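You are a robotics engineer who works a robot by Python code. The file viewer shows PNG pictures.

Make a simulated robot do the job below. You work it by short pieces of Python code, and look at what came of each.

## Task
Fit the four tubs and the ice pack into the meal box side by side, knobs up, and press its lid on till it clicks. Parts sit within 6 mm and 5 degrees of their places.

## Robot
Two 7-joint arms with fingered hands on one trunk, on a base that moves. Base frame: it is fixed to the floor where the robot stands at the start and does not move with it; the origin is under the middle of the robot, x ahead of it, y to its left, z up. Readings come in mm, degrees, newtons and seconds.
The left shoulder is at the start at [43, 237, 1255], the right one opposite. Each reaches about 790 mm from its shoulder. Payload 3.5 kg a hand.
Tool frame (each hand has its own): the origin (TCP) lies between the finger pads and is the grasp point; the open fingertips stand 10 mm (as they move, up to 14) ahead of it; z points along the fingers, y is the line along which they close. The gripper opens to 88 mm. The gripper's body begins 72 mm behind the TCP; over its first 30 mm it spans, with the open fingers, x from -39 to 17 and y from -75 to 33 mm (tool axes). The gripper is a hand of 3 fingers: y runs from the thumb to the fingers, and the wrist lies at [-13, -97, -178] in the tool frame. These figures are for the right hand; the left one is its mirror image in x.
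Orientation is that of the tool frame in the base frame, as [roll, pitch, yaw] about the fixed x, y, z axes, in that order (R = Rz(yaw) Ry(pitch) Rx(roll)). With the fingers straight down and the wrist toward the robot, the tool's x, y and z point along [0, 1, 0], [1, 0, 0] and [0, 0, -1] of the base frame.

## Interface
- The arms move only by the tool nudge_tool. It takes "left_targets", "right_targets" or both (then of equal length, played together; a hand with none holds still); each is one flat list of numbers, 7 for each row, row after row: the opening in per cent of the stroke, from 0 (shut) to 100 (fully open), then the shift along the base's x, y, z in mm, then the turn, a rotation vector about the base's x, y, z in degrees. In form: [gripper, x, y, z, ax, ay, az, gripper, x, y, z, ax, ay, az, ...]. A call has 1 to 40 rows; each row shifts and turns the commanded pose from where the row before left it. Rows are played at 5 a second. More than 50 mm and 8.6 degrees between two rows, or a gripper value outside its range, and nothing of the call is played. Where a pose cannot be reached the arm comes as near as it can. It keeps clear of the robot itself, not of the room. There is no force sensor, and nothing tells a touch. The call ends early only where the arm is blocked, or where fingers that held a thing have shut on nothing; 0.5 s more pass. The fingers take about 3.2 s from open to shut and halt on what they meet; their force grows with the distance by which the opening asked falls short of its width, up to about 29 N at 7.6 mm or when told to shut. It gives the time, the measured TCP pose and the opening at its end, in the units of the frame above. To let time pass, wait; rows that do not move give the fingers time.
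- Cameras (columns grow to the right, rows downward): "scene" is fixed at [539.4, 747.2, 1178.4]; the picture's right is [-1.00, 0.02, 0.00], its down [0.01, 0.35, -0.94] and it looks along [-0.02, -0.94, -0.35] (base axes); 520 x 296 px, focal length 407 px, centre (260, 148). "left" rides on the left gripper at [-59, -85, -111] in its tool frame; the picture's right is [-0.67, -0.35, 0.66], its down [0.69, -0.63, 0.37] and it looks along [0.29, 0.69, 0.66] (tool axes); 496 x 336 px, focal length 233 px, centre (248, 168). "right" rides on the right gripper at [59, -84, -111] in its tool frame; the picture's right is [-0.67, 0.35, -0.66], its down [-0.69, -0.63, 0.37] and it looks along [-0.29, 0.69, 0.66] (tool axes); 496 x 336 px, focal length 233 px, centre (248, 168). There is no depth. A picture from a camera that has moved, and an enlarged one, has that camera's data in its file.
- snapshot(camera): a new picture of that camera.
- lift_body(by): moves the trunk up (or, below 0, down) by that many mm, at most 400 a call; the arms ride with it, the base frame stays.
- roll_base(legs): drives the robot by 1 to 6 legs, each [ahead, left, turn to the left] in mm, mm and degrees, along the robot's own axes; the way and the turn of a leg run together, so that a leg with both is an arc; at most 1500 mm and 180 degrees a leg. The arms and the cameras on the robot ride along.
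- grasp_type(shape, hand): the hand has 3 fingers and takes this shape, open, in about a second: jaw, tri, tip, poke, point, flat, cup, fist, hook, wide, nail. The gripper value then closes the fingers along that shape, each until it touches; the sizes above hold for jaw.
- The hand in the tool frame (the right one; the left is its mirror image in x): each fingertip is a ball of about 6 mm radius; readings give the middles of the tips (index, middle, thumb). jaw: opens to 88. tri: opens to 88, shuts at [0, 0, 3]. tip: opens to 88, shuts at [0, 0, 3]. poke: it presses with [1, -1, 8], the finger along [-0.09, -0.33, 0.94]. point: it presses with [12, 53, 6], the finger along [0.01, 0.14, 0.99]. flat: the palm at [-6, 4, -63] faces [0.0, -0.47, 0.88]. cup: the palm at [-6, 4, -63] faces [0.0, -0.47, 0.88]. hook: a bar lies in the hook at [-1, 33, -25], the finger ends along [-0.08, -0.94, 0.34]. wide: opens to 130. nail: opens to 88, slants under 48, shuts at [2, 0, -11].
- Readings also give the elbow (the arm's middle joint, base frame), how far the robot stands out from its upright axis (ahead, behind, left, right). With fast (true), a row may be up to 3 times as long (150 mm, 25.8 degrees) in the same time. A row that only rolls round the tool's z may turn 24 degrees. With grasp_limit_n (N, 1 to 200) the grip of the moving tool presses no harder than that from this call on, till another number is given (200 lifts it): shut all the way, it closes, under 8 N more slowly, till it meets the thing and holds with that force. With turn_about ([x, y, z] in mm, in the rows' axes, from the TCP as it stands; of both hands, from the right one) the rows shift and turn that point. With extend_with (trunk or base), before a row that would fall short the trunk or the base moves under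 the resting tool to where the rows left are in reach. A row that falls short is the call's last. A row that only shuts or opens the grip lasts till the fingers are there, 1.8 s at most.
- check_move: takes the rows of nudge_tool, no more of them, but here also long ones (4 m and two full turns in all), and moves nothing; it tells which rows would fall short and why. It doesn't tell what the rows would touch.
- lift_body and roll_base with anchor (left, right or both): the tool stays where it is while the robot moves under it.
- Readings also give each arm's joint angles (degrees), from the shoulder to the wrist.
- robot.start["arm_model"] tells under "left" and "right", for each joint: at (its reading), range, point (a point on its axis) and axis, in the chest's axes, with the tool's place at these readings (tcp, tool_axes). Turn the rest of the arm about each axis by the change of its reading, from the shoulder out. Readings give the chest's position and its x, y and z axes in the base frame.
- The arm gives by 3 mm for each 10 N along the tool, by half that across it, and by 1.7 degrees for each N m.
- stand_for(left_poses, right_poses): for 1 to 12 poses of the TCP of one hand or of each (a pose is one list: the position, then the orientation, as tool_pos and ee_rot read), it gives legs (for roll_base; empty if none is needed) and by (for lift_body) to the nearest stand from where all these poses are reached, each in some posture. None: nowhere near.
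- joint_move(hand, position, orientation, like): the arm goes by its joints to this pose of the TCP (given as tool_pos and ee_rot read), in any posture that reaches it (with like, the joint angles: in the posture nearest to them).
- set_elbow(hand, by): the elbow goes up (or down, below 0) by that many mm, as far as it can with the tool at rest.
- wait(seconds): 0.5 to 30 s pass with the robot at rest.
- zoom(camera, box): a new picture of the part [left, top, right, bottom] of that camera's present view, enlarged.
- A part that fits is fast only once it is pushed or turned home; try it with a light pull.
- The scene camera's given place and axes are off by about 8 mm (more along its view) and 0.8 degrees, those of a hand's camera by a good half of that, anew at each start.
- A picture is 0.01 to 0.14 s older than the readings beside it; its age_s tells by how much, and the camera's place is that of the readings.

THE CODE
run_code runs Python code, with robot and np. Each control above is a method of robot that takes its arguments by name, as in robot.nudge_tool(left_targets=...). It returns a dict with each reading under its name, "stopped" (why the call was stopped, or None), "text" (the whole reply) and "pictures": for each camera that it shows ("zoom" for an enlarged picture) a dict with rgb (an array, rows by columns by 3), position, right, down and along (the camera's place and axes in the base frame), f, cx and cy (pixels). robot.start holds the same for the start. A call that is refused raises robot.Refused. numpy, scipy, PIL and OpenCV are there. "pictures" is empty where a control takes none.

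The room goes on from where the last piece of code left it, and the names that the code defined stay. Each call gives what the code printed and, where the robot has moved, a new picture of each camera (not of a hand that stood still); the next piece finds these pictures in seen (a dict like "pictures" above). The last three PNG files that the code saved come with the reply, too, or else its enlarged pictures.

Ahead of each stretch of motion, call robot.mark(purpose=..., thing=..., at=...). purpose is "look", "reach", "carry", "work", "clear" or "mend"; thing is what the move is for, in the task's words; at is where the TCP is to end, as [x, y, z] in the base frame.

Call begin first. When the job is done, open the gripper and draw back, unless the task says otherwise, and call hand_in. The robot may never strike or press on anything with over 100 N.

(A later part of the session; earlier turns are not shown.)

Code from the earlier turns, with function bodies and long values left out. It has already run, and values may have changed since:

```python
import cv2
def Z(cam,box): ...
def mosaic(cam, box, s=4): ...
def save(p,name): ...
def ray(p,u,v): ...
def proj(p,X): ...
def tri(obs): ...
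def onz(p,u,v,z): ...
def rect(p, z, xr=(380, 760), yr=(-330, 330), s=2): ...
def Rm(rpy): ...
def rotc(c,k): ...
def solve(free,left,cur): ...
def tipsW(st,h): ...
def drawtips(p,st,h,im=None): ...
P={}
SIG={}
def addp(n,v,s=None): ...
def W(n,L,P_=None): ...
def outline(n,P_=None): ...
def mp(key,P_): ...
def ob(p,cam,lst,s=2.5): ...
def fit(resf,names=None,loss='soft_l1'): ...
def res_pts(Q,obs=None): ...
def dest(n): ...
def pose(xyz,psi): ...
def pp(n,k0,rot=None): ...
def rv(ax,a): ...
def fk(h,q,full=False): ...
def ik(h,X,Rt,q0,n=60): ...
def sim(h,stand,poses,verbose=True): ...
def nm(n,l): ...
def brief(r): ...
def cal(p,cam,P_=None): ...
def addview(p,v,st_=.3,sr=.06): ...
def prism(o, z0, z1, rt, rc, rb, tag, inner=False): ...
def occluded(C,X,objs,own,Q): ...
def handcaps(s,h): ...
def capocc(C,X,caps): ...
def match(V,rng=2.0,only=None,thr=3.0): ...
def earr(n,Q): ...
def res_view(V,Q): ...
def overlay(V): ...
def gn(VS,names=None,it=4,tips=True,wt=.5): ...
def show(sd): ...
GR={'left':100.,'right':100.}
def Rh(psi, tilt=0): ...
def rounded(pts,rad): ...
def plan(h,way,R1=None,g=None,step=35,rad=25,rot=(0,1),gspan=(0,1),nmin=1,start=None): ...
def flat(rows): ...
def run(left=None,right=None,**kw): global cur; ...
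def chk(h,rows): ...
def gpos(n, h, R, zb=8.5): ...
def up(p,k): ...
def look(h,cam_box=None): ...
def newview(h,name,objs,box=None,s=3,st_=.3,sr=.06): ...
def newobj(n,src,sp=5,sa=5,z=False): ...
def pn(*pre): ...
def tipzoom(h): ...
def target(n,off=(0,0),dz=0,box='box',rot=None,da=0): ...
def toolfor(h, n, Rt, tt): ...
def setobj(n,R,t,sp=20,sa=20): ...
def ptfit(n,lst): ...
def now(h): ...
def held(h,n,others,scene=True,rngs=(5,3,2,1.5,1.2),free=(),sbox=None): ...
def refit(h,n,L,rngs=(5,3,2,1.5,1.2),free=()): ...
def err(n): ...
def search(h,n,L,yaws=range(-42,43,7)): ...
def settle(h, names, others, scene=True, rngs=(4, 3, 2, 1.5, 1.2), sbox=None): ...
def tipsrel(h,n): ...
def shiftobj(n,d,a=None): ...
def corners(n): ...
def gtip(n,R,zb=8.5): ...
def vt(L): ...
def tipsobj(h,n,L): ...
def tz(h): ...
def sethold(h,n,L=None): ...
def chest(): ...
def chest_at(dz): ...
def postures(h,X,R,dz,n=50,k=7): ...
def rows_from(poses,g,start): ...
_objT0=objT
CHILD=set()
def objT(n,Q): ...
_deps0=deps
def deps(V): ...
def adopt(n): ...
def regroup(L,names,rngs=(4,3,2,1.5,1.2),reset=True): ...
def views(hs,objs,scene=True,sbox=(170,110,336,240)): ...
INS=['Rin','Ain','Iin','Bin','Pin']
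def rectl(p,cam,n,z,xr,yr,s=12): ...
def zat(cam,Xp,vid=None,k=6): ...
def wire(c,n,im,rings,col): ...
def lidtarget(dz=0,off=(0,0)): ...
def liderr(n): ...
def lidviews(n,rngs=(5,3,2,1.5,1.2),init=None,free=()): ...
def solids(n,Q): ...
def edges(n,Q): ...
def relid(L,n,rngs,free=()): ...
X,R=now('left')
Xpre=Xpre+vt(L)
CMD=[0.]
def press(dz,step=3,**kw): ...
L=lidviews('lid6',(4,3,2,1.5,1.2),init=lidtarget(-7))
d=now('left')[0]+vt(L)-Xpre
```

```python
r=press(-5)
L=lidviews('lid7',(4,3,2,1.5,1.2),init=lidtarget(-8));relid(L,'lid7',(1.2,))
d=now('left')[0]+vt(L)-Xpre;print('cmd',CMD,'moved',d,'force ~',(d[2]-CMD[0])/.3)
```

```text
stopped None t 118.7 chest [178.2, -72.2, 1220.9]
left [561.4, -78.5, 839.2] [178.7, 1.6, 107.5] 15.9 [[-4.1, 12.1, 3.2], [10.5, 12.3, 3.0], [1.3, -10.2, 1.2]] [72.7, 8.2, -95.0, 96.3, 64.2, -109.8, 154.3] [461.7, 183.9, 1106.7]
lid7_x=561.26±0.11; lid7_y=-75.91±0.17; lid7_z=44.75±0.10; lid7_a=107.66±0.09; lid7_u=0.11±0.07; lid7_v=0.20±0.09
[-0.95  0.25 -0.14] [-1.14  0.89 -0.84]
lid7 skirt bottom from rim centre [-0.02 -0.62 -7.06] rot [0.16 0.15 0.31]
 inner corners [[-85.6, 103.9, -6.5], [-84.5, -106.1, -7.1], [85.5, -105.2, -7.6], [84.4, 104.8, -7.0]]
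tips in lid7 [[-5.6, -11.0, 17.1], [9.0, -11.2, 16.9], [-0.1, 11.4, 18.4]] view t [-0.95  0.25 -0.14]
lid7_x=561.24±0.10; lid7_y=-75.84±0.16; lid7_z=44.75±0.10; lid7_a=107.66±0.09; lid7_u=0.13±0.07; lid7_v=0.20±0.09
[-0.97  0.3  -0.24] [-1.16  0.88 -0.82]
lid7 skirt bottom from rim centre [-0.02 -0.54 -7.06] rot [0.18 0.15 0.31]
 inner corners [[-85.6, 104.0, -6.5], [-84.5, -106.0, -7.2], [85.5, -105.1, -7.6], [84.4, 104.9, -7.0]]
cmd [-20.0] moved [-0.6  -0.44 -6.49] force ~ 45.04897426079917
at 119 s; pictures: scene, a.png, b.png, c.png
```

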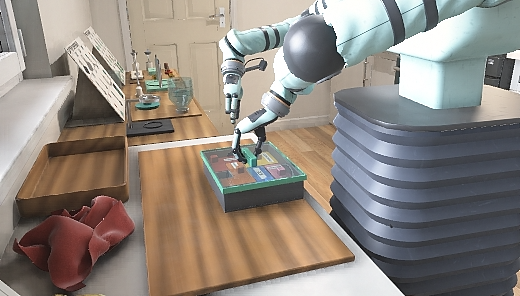

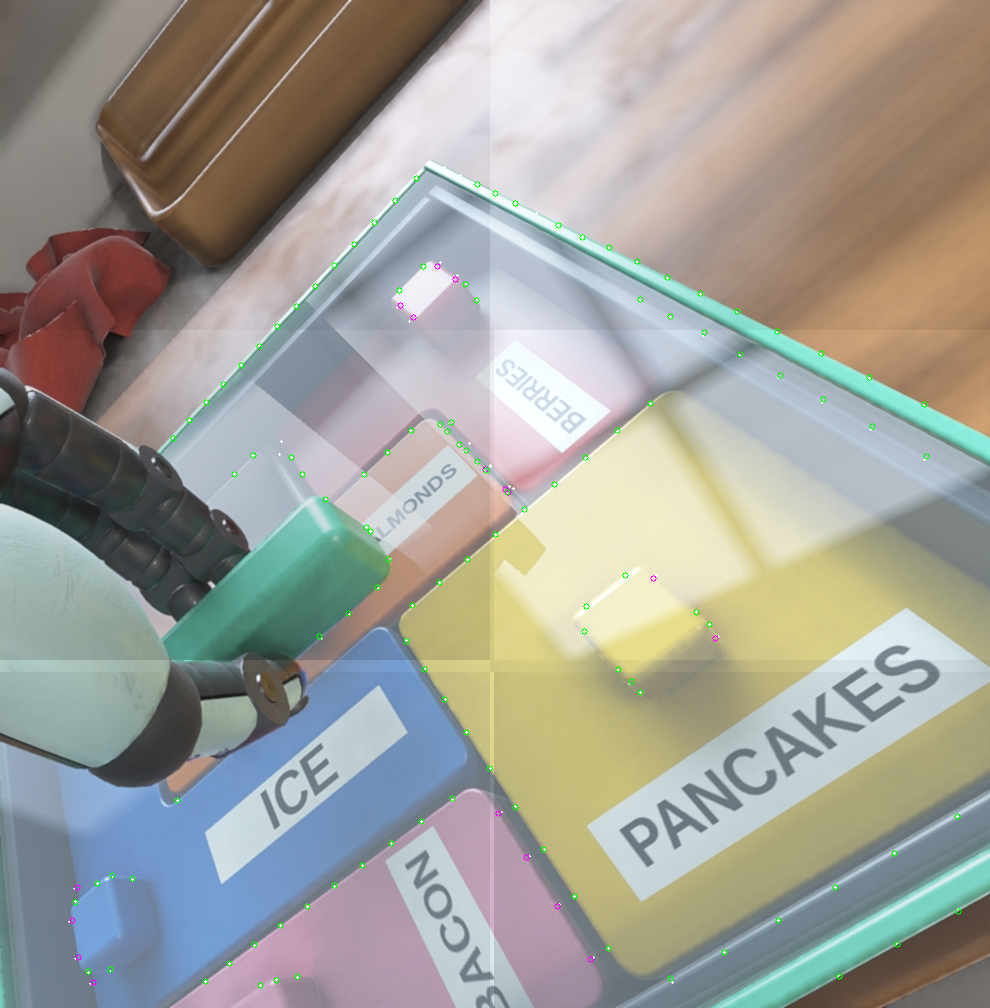

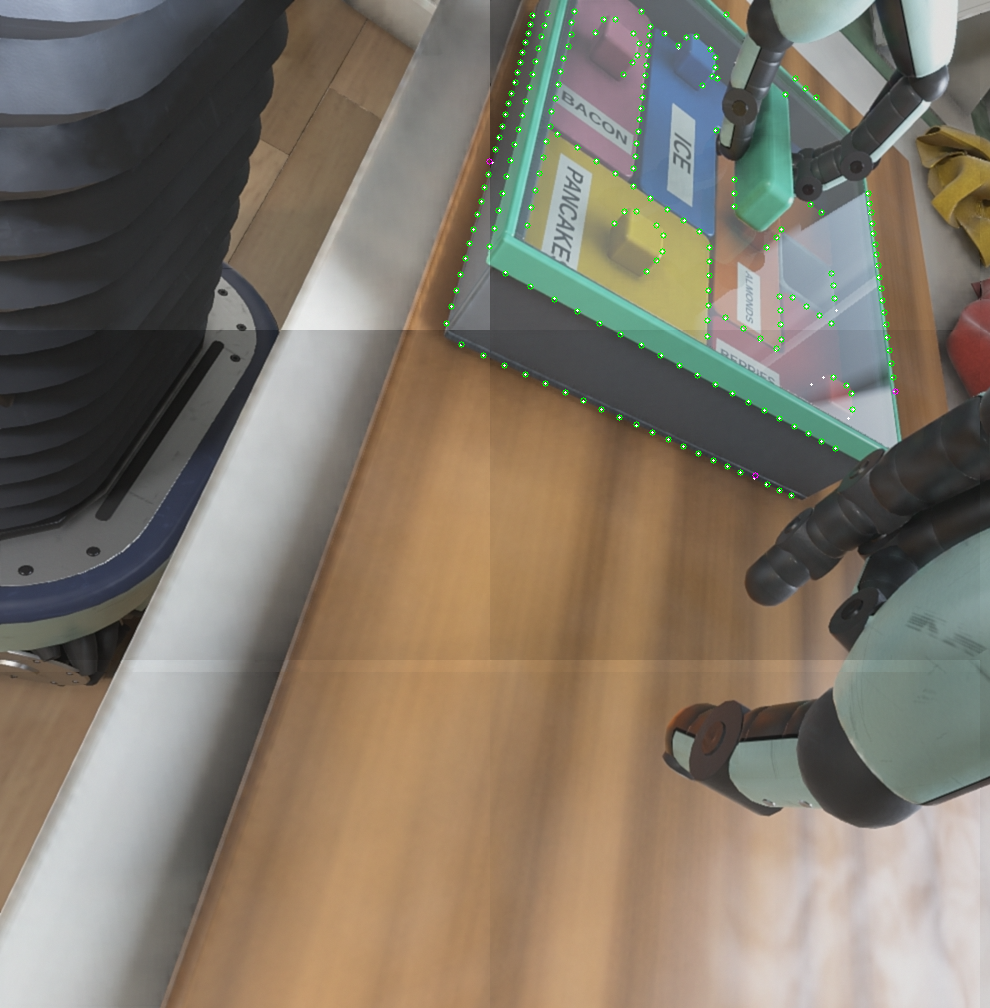

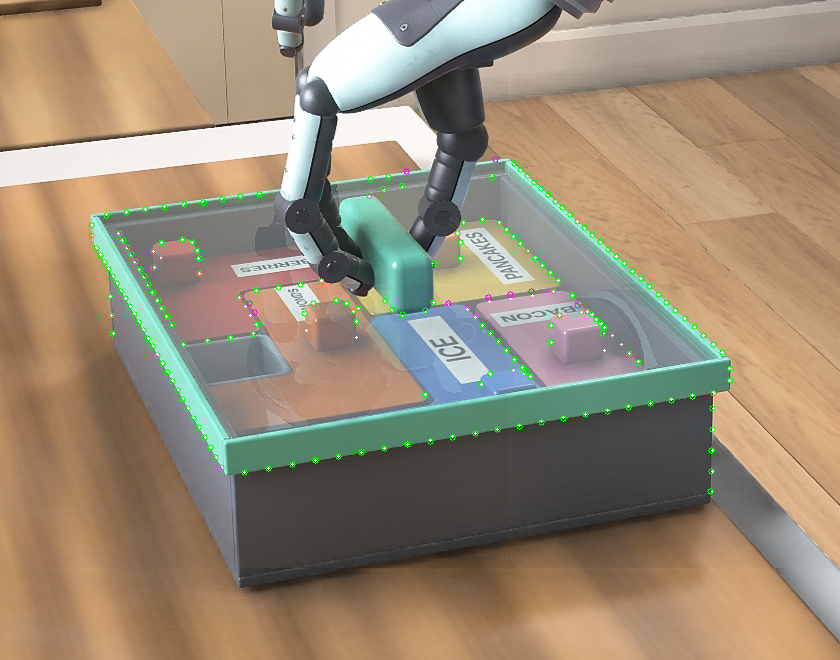

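```python
Sbefore=L[2]['p']
robot.mark(purpose='work',thing='lid',at=(now('left')[0]+[0,0,4]).round(1).tolist())
r=press(19.5,step=5)
Rb0,tb0=objT('box1',P);BSAVE={k:P[k] for k in pn('box1')}
for k in 'xya': SIG['box1_'+k]=(P['box1_'+k],3)
addp('box1_z',0,5);addp('box1_u',0,3);addp('box1_v',0,3)
def objT(n,Q):
    R,t=_objT0(n,Q)
    if n in CHILD:
        Rb,tb=_objT0('box1',Q);return Rb@R,Rb@(t-[0,0,Q['z0']])+tb
    return R,t
def deps(V): return list(dict.fromkeys(_deps0(V)+pn('box1')))
L=lidviews('lid8',(6,5,4,3,2,1.5,1.2),init=lidtarget(-4),free=['box1']);relid(L,'lid8',(2,1.5,1.2),free=['box1'])
d=now('left')[0]+vt(L)-Xpre;print('cmd',CMD,'moved',d,'force ~',(d[2]-CMD[0])/.3)
save(np.hstack([Sbefore['rgb'][130:620,70:760],L[2]['p']['rgb'][130:620,70:760]]),'a.png')
```

```text
stopped None t 120.2 chest [182.3, -74.0, 1219.9]
left [563.1, -77.1, 842.8] [178.9, 1.3, 107.7] 13.5 [[-4.1, 12.1, 3.2], [10.5, 12.3, 3.0], [0.0, -11.5, 1.7]] [73.6, 8.5, -95.1, 97.6, 65.8, -111.1, 155.8] [465.9, 186.2, 1110.1]
box1_x=561.04±0.13; box1_y=-75.21±0.53; box1_a=17.27±0.08; box1_z=-0.09±0.25; box1_u=-0.11±0.11; box1_v=-0.04±0.10; lid8_x=561.16±0.12; lid8_y=-75.82±0.52; lid8_z=44.77±0.24; lid8_a=107.66±0.10; lid8_u=0.10±0.08; lid8_v=0.19±0.09
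[ 1.08  0.26 -0.34] [-0.36  0.66 -0.03]
lid8 skirt bottom from rim centre [-0.06 -0.71 -6.95] rot [0.27 0.16 0.38]
 inner corners [[-85.8, 103.7, -6.2], [-84.4, -106.3, -7.2], [85.6, -105.1, -7.7], [84.2, 104.9, -6.7]]
tips in lid8 [[-5.2, -12.7, 20.4], [9.4, -12.9, 20.2], [-1.1, 10.9, 21.3]] view t [ 1.08  0.26 -0.34]
box1_x=561.07±0.13; box1_y=-75.26±0.53; box1_a=17.26±0.08; box1_z=-0.07±0.25; box1_u=-0.14±0.11; box1_v=-0.01±0.10; lid8_x=561.16±0.12; lid8_y=-75.79±0.52; lid8_z=44.78±0.24; lid8_a=107.63±0.10; lid8_u=0.11±0.08; lid8_v=0.20±0.09
[ 1.16  0.34 -0.47] [-0.35  0.66  0.  ]
lid8 skirt bottom from rim centre [-0.1  -0.64 -6.96] rot [0.3  0.12 0.37]
 inner corners [[-85.8, 103.8, -6.2], [-84.4, -106.2, -7.3], [85.6, -105.1, -7.7], [84.2, 104.9, -6.6]]
cmd [-0.5] moved [ 0.95  0.59 -3.12] force ~ -8.732459531081531
at 120 s; pictures: scene, left, b.png, c.png, a.png
```

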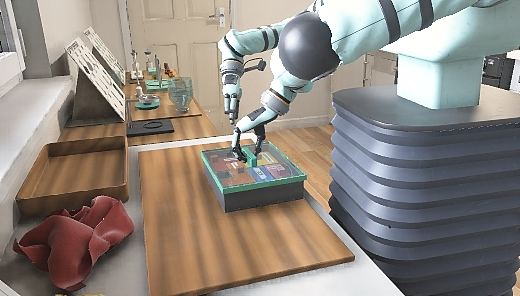

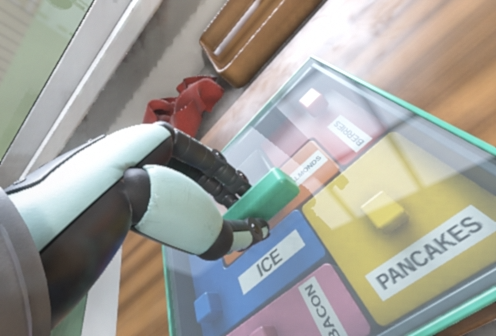

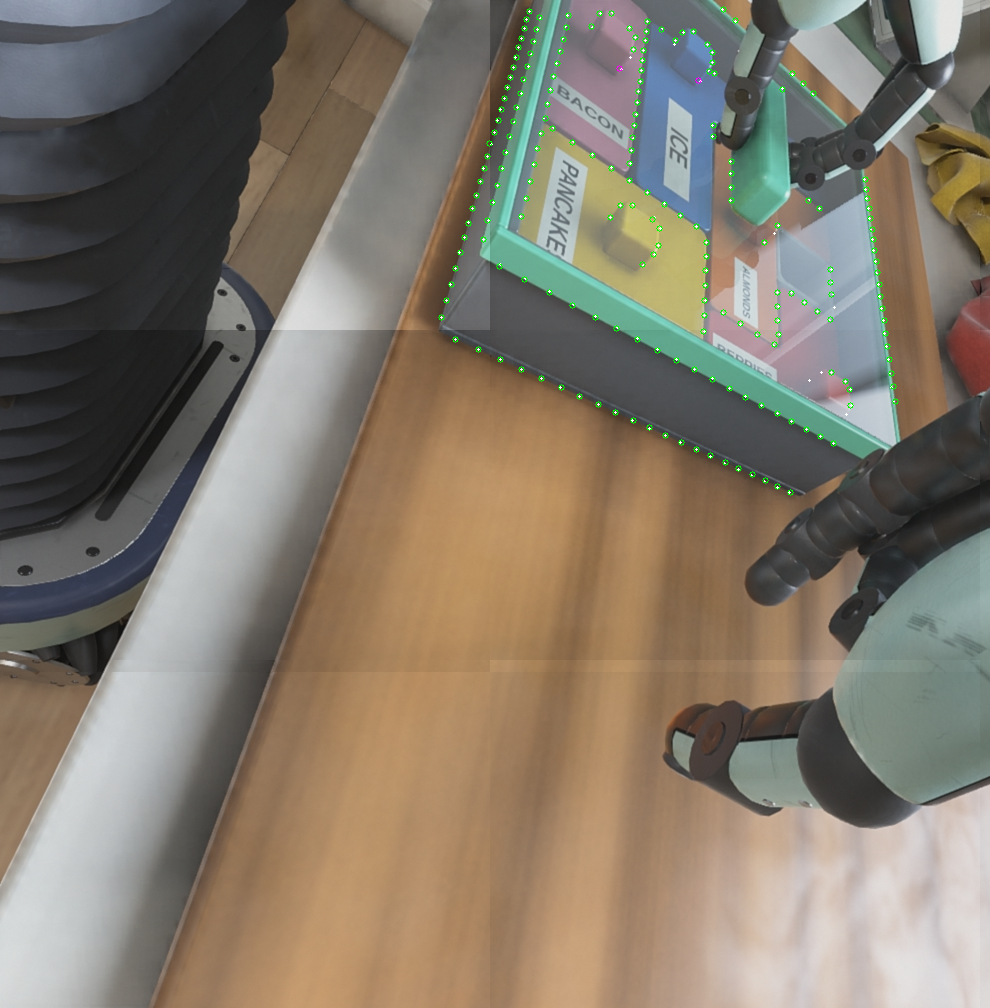

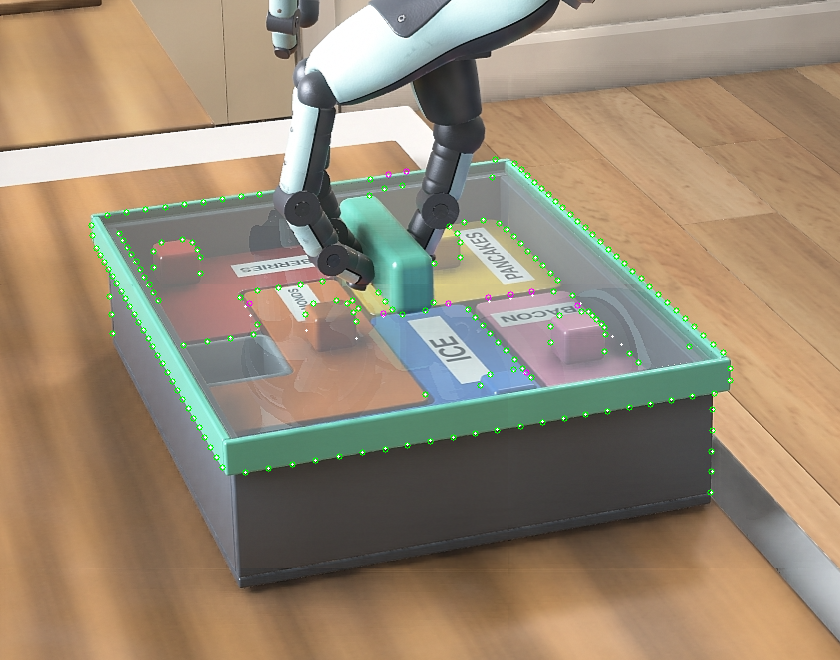

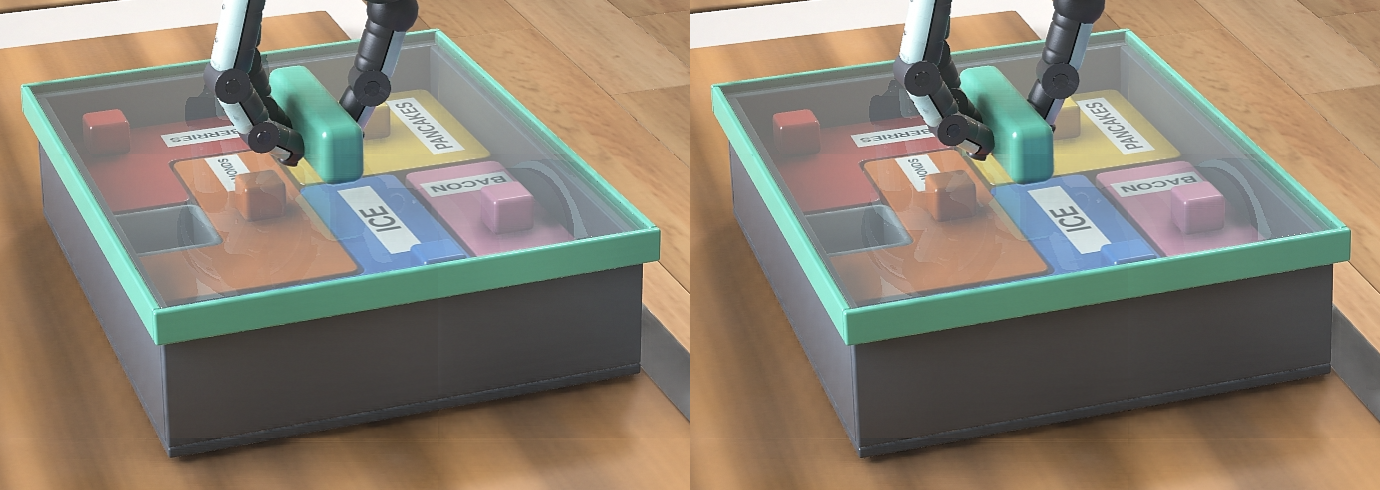

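```python
X,R=now('left');Xw=X+[15,120,90]
robot.mark(purpose='clear',thing='lid',at=Xw.round(1).tolist())
GR['left']=36
ll=plan('left',[X+[0,0,65],Xw],None,g=70,rad=[35],gspan=(.3,1));chk('left',ll)
r=run(left=[[36,0,0,0,0,0,0]]+ll)
for k in ('box1_z','box1_u','box1_v'): del P[k];del SIG[k]
P.update(BSAVE)
L=lidviews('lid9',(3,2,1.5,1.2),init=objT('lid8',P));relid(L,'lid9',(1.5,1.2),free=['box1'])
fr=[f'{n}_{k}' for n in INS for k in 'xya']
for rng in (2,1.5):
    for V in L: match(V,rng,thr=2)
    gn(L,fr,tips=False)
for n in INS: err(n)
print('box moved',P['box1_x']-P['box_x'],P['box1_y']-P['box_y'],P['box1_a']-P['box_a'])
save(L[0]['p'],'a.png');save(L[2]['p'],'b.png')
s=robot.snapshot(camera='scene')['pictures']['scene']['rgb'];save(cv2.resize(np.vstack([robot.start['pictures']['scene']['rgb'],s]),None,fx=2,fy=2,interpolation=cv2.INTER_CUBIC),'c.png')
```

```text
every row is in reach
left fingertips at the last pose, as now bent (base frame): [[589.0, 43.0, 931.0], [585.0, 57.0, 931.0], [565.0, 40.0, 932.0]]
stopped None t 123.3 chest [181.9, -72.1, 1221.5]
left [575.1, 43.1, 933.5] [178.8, 1.4, 107.6] 60.8 [[-5.4, 37.3, 2.5], [10.2, 37.2, 3.0], [-0.9, -36.2, 3.1]] [78.0, 35.2, -87.6, 121.0, 71.9, -111.6, 149.1] [453.1, 310.5, 1175.1]
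lid9_x=561.14±0.10; lid9_y=-75.27±0.16; lid9_z=44.88±0.10; lid9_a=107.67±0.08; lid9_u=0.26±0.06; lid9_v=0.06±0.09
[-0.49  0.48  0.13] [-0.39  0.42  0.22]
lid9 skirt bottom from rim centre [ 0.05  0.03 -6.93] rot [ 0.26 -0.02  0.32]
 inner corners [[-85.5, 104.6, -6.5], [-84.4, -105.4, -7.4], [85.6, -104.5, -7.4], [84.5, 105.5, -6.4]]
tips in lid9 [[103.9, -87.0, 112.1], [119.5, -87.0, 111.2], [108.4, -13.6, 109.9]] view t [-0.49  0.48  0.13]
box1_x=561.04±0.11; box1_y=-75.15±0.29; box1_a=17.36±0.08; lid9_x=561.10±0.11; lid9_y=-75.12±0.27; lid9_z=44.91±0.12; lid9_a=107.67±0.09; lid9_u=0.27±0.06; lid9_v=0.05±0.09
[-0.52  0.61  0.18] [-0.4   0.49  0.25]
lid9 skirt bottom from rim centre [ 0.07  0.01 -6.9 ] rot [ 0.27 -0.03  0.31]
 inner corners [[-85.5, 104.6, -6.4], [-84.4, -105.4, -7.4], [85.6, -104.5, -7.4], [84.5, 105.5, -6.4]]
Rin off place in box axes [ 1.13 -1.84  0.5 ] rot [ 0.    0.   -0.15]
Ain off place in box axes [ 1.2  -1.52  0.5 ] rot [ 0.    0.   -0.16]
Iin off place in box axes [ 0.93 -0.97  0.5 ] rot [0.   0.   1.41]
Bin off place in box axes [1.02 0.59 0.5 ] rot [ 0.    0.   -0.02]
Pin off place in box axes [ 0.74 -1.17  0.5 ] rot [0.   0.   0.41]
box moved 2.041517123212884 -9.022113326074816 1.435423970009639
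at 123 s; pictures: scene, left, a.png, b.png, c.png
```

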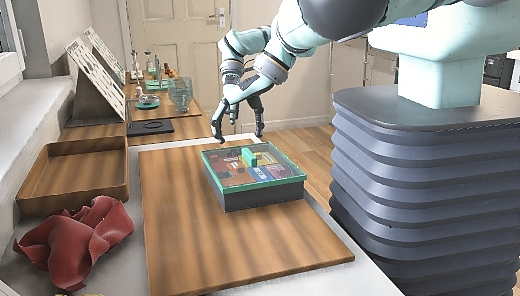

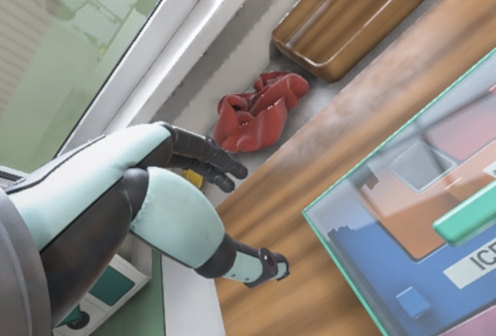

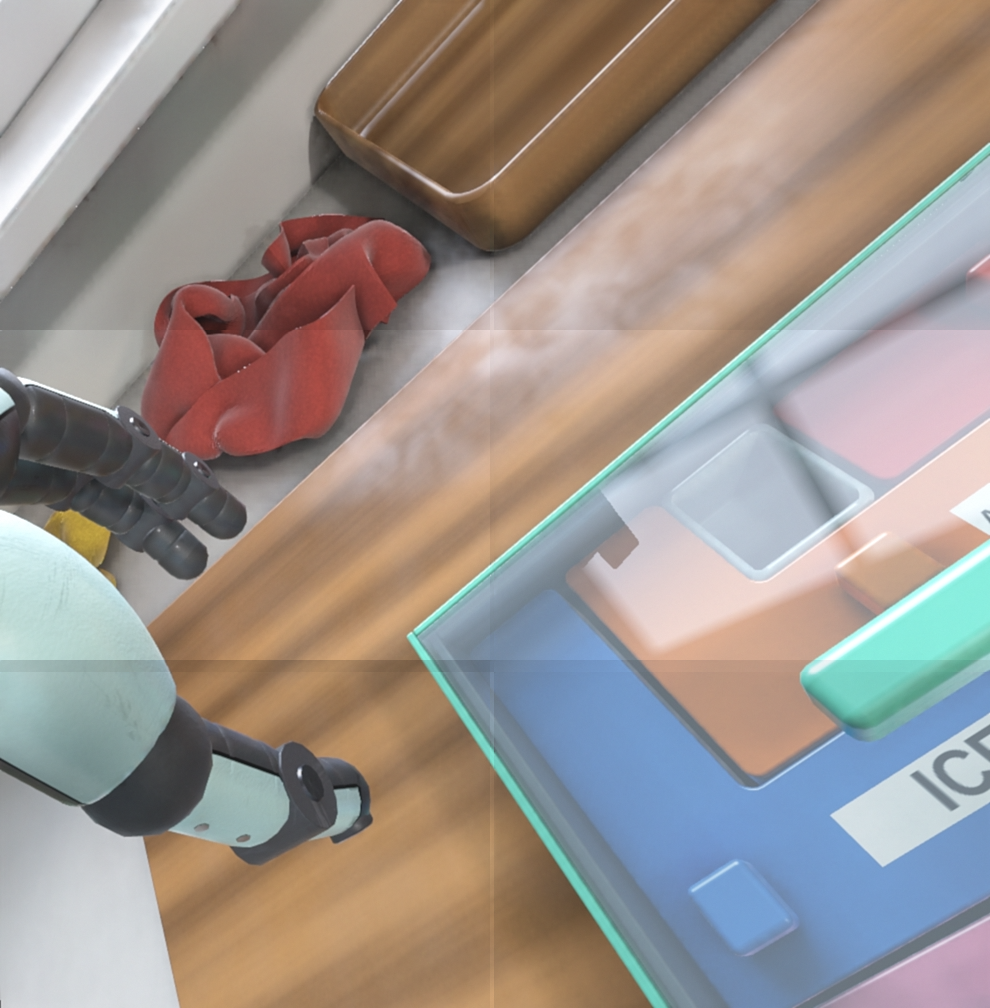

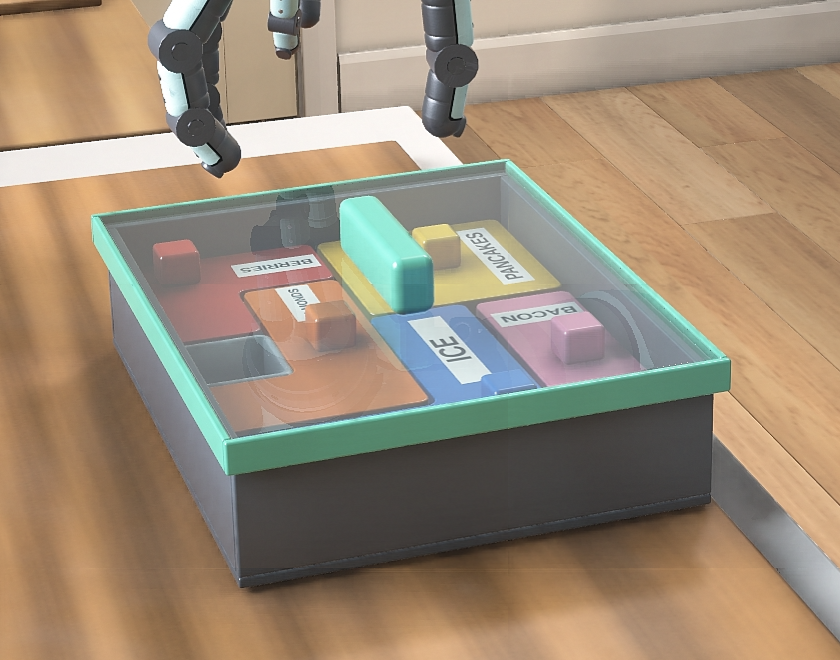

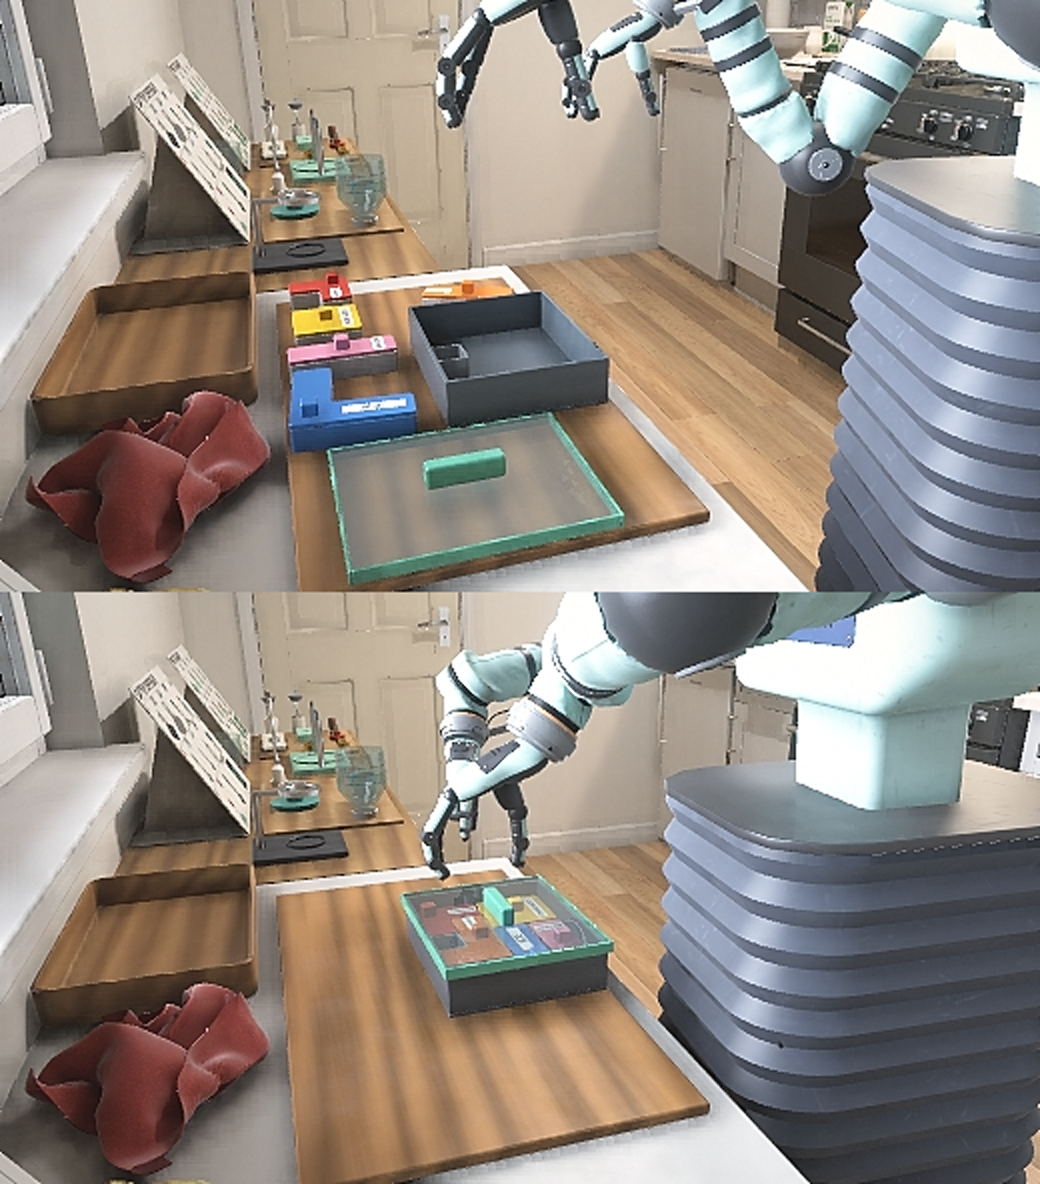

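Request:
hand_in()

```text
Handed in.
```

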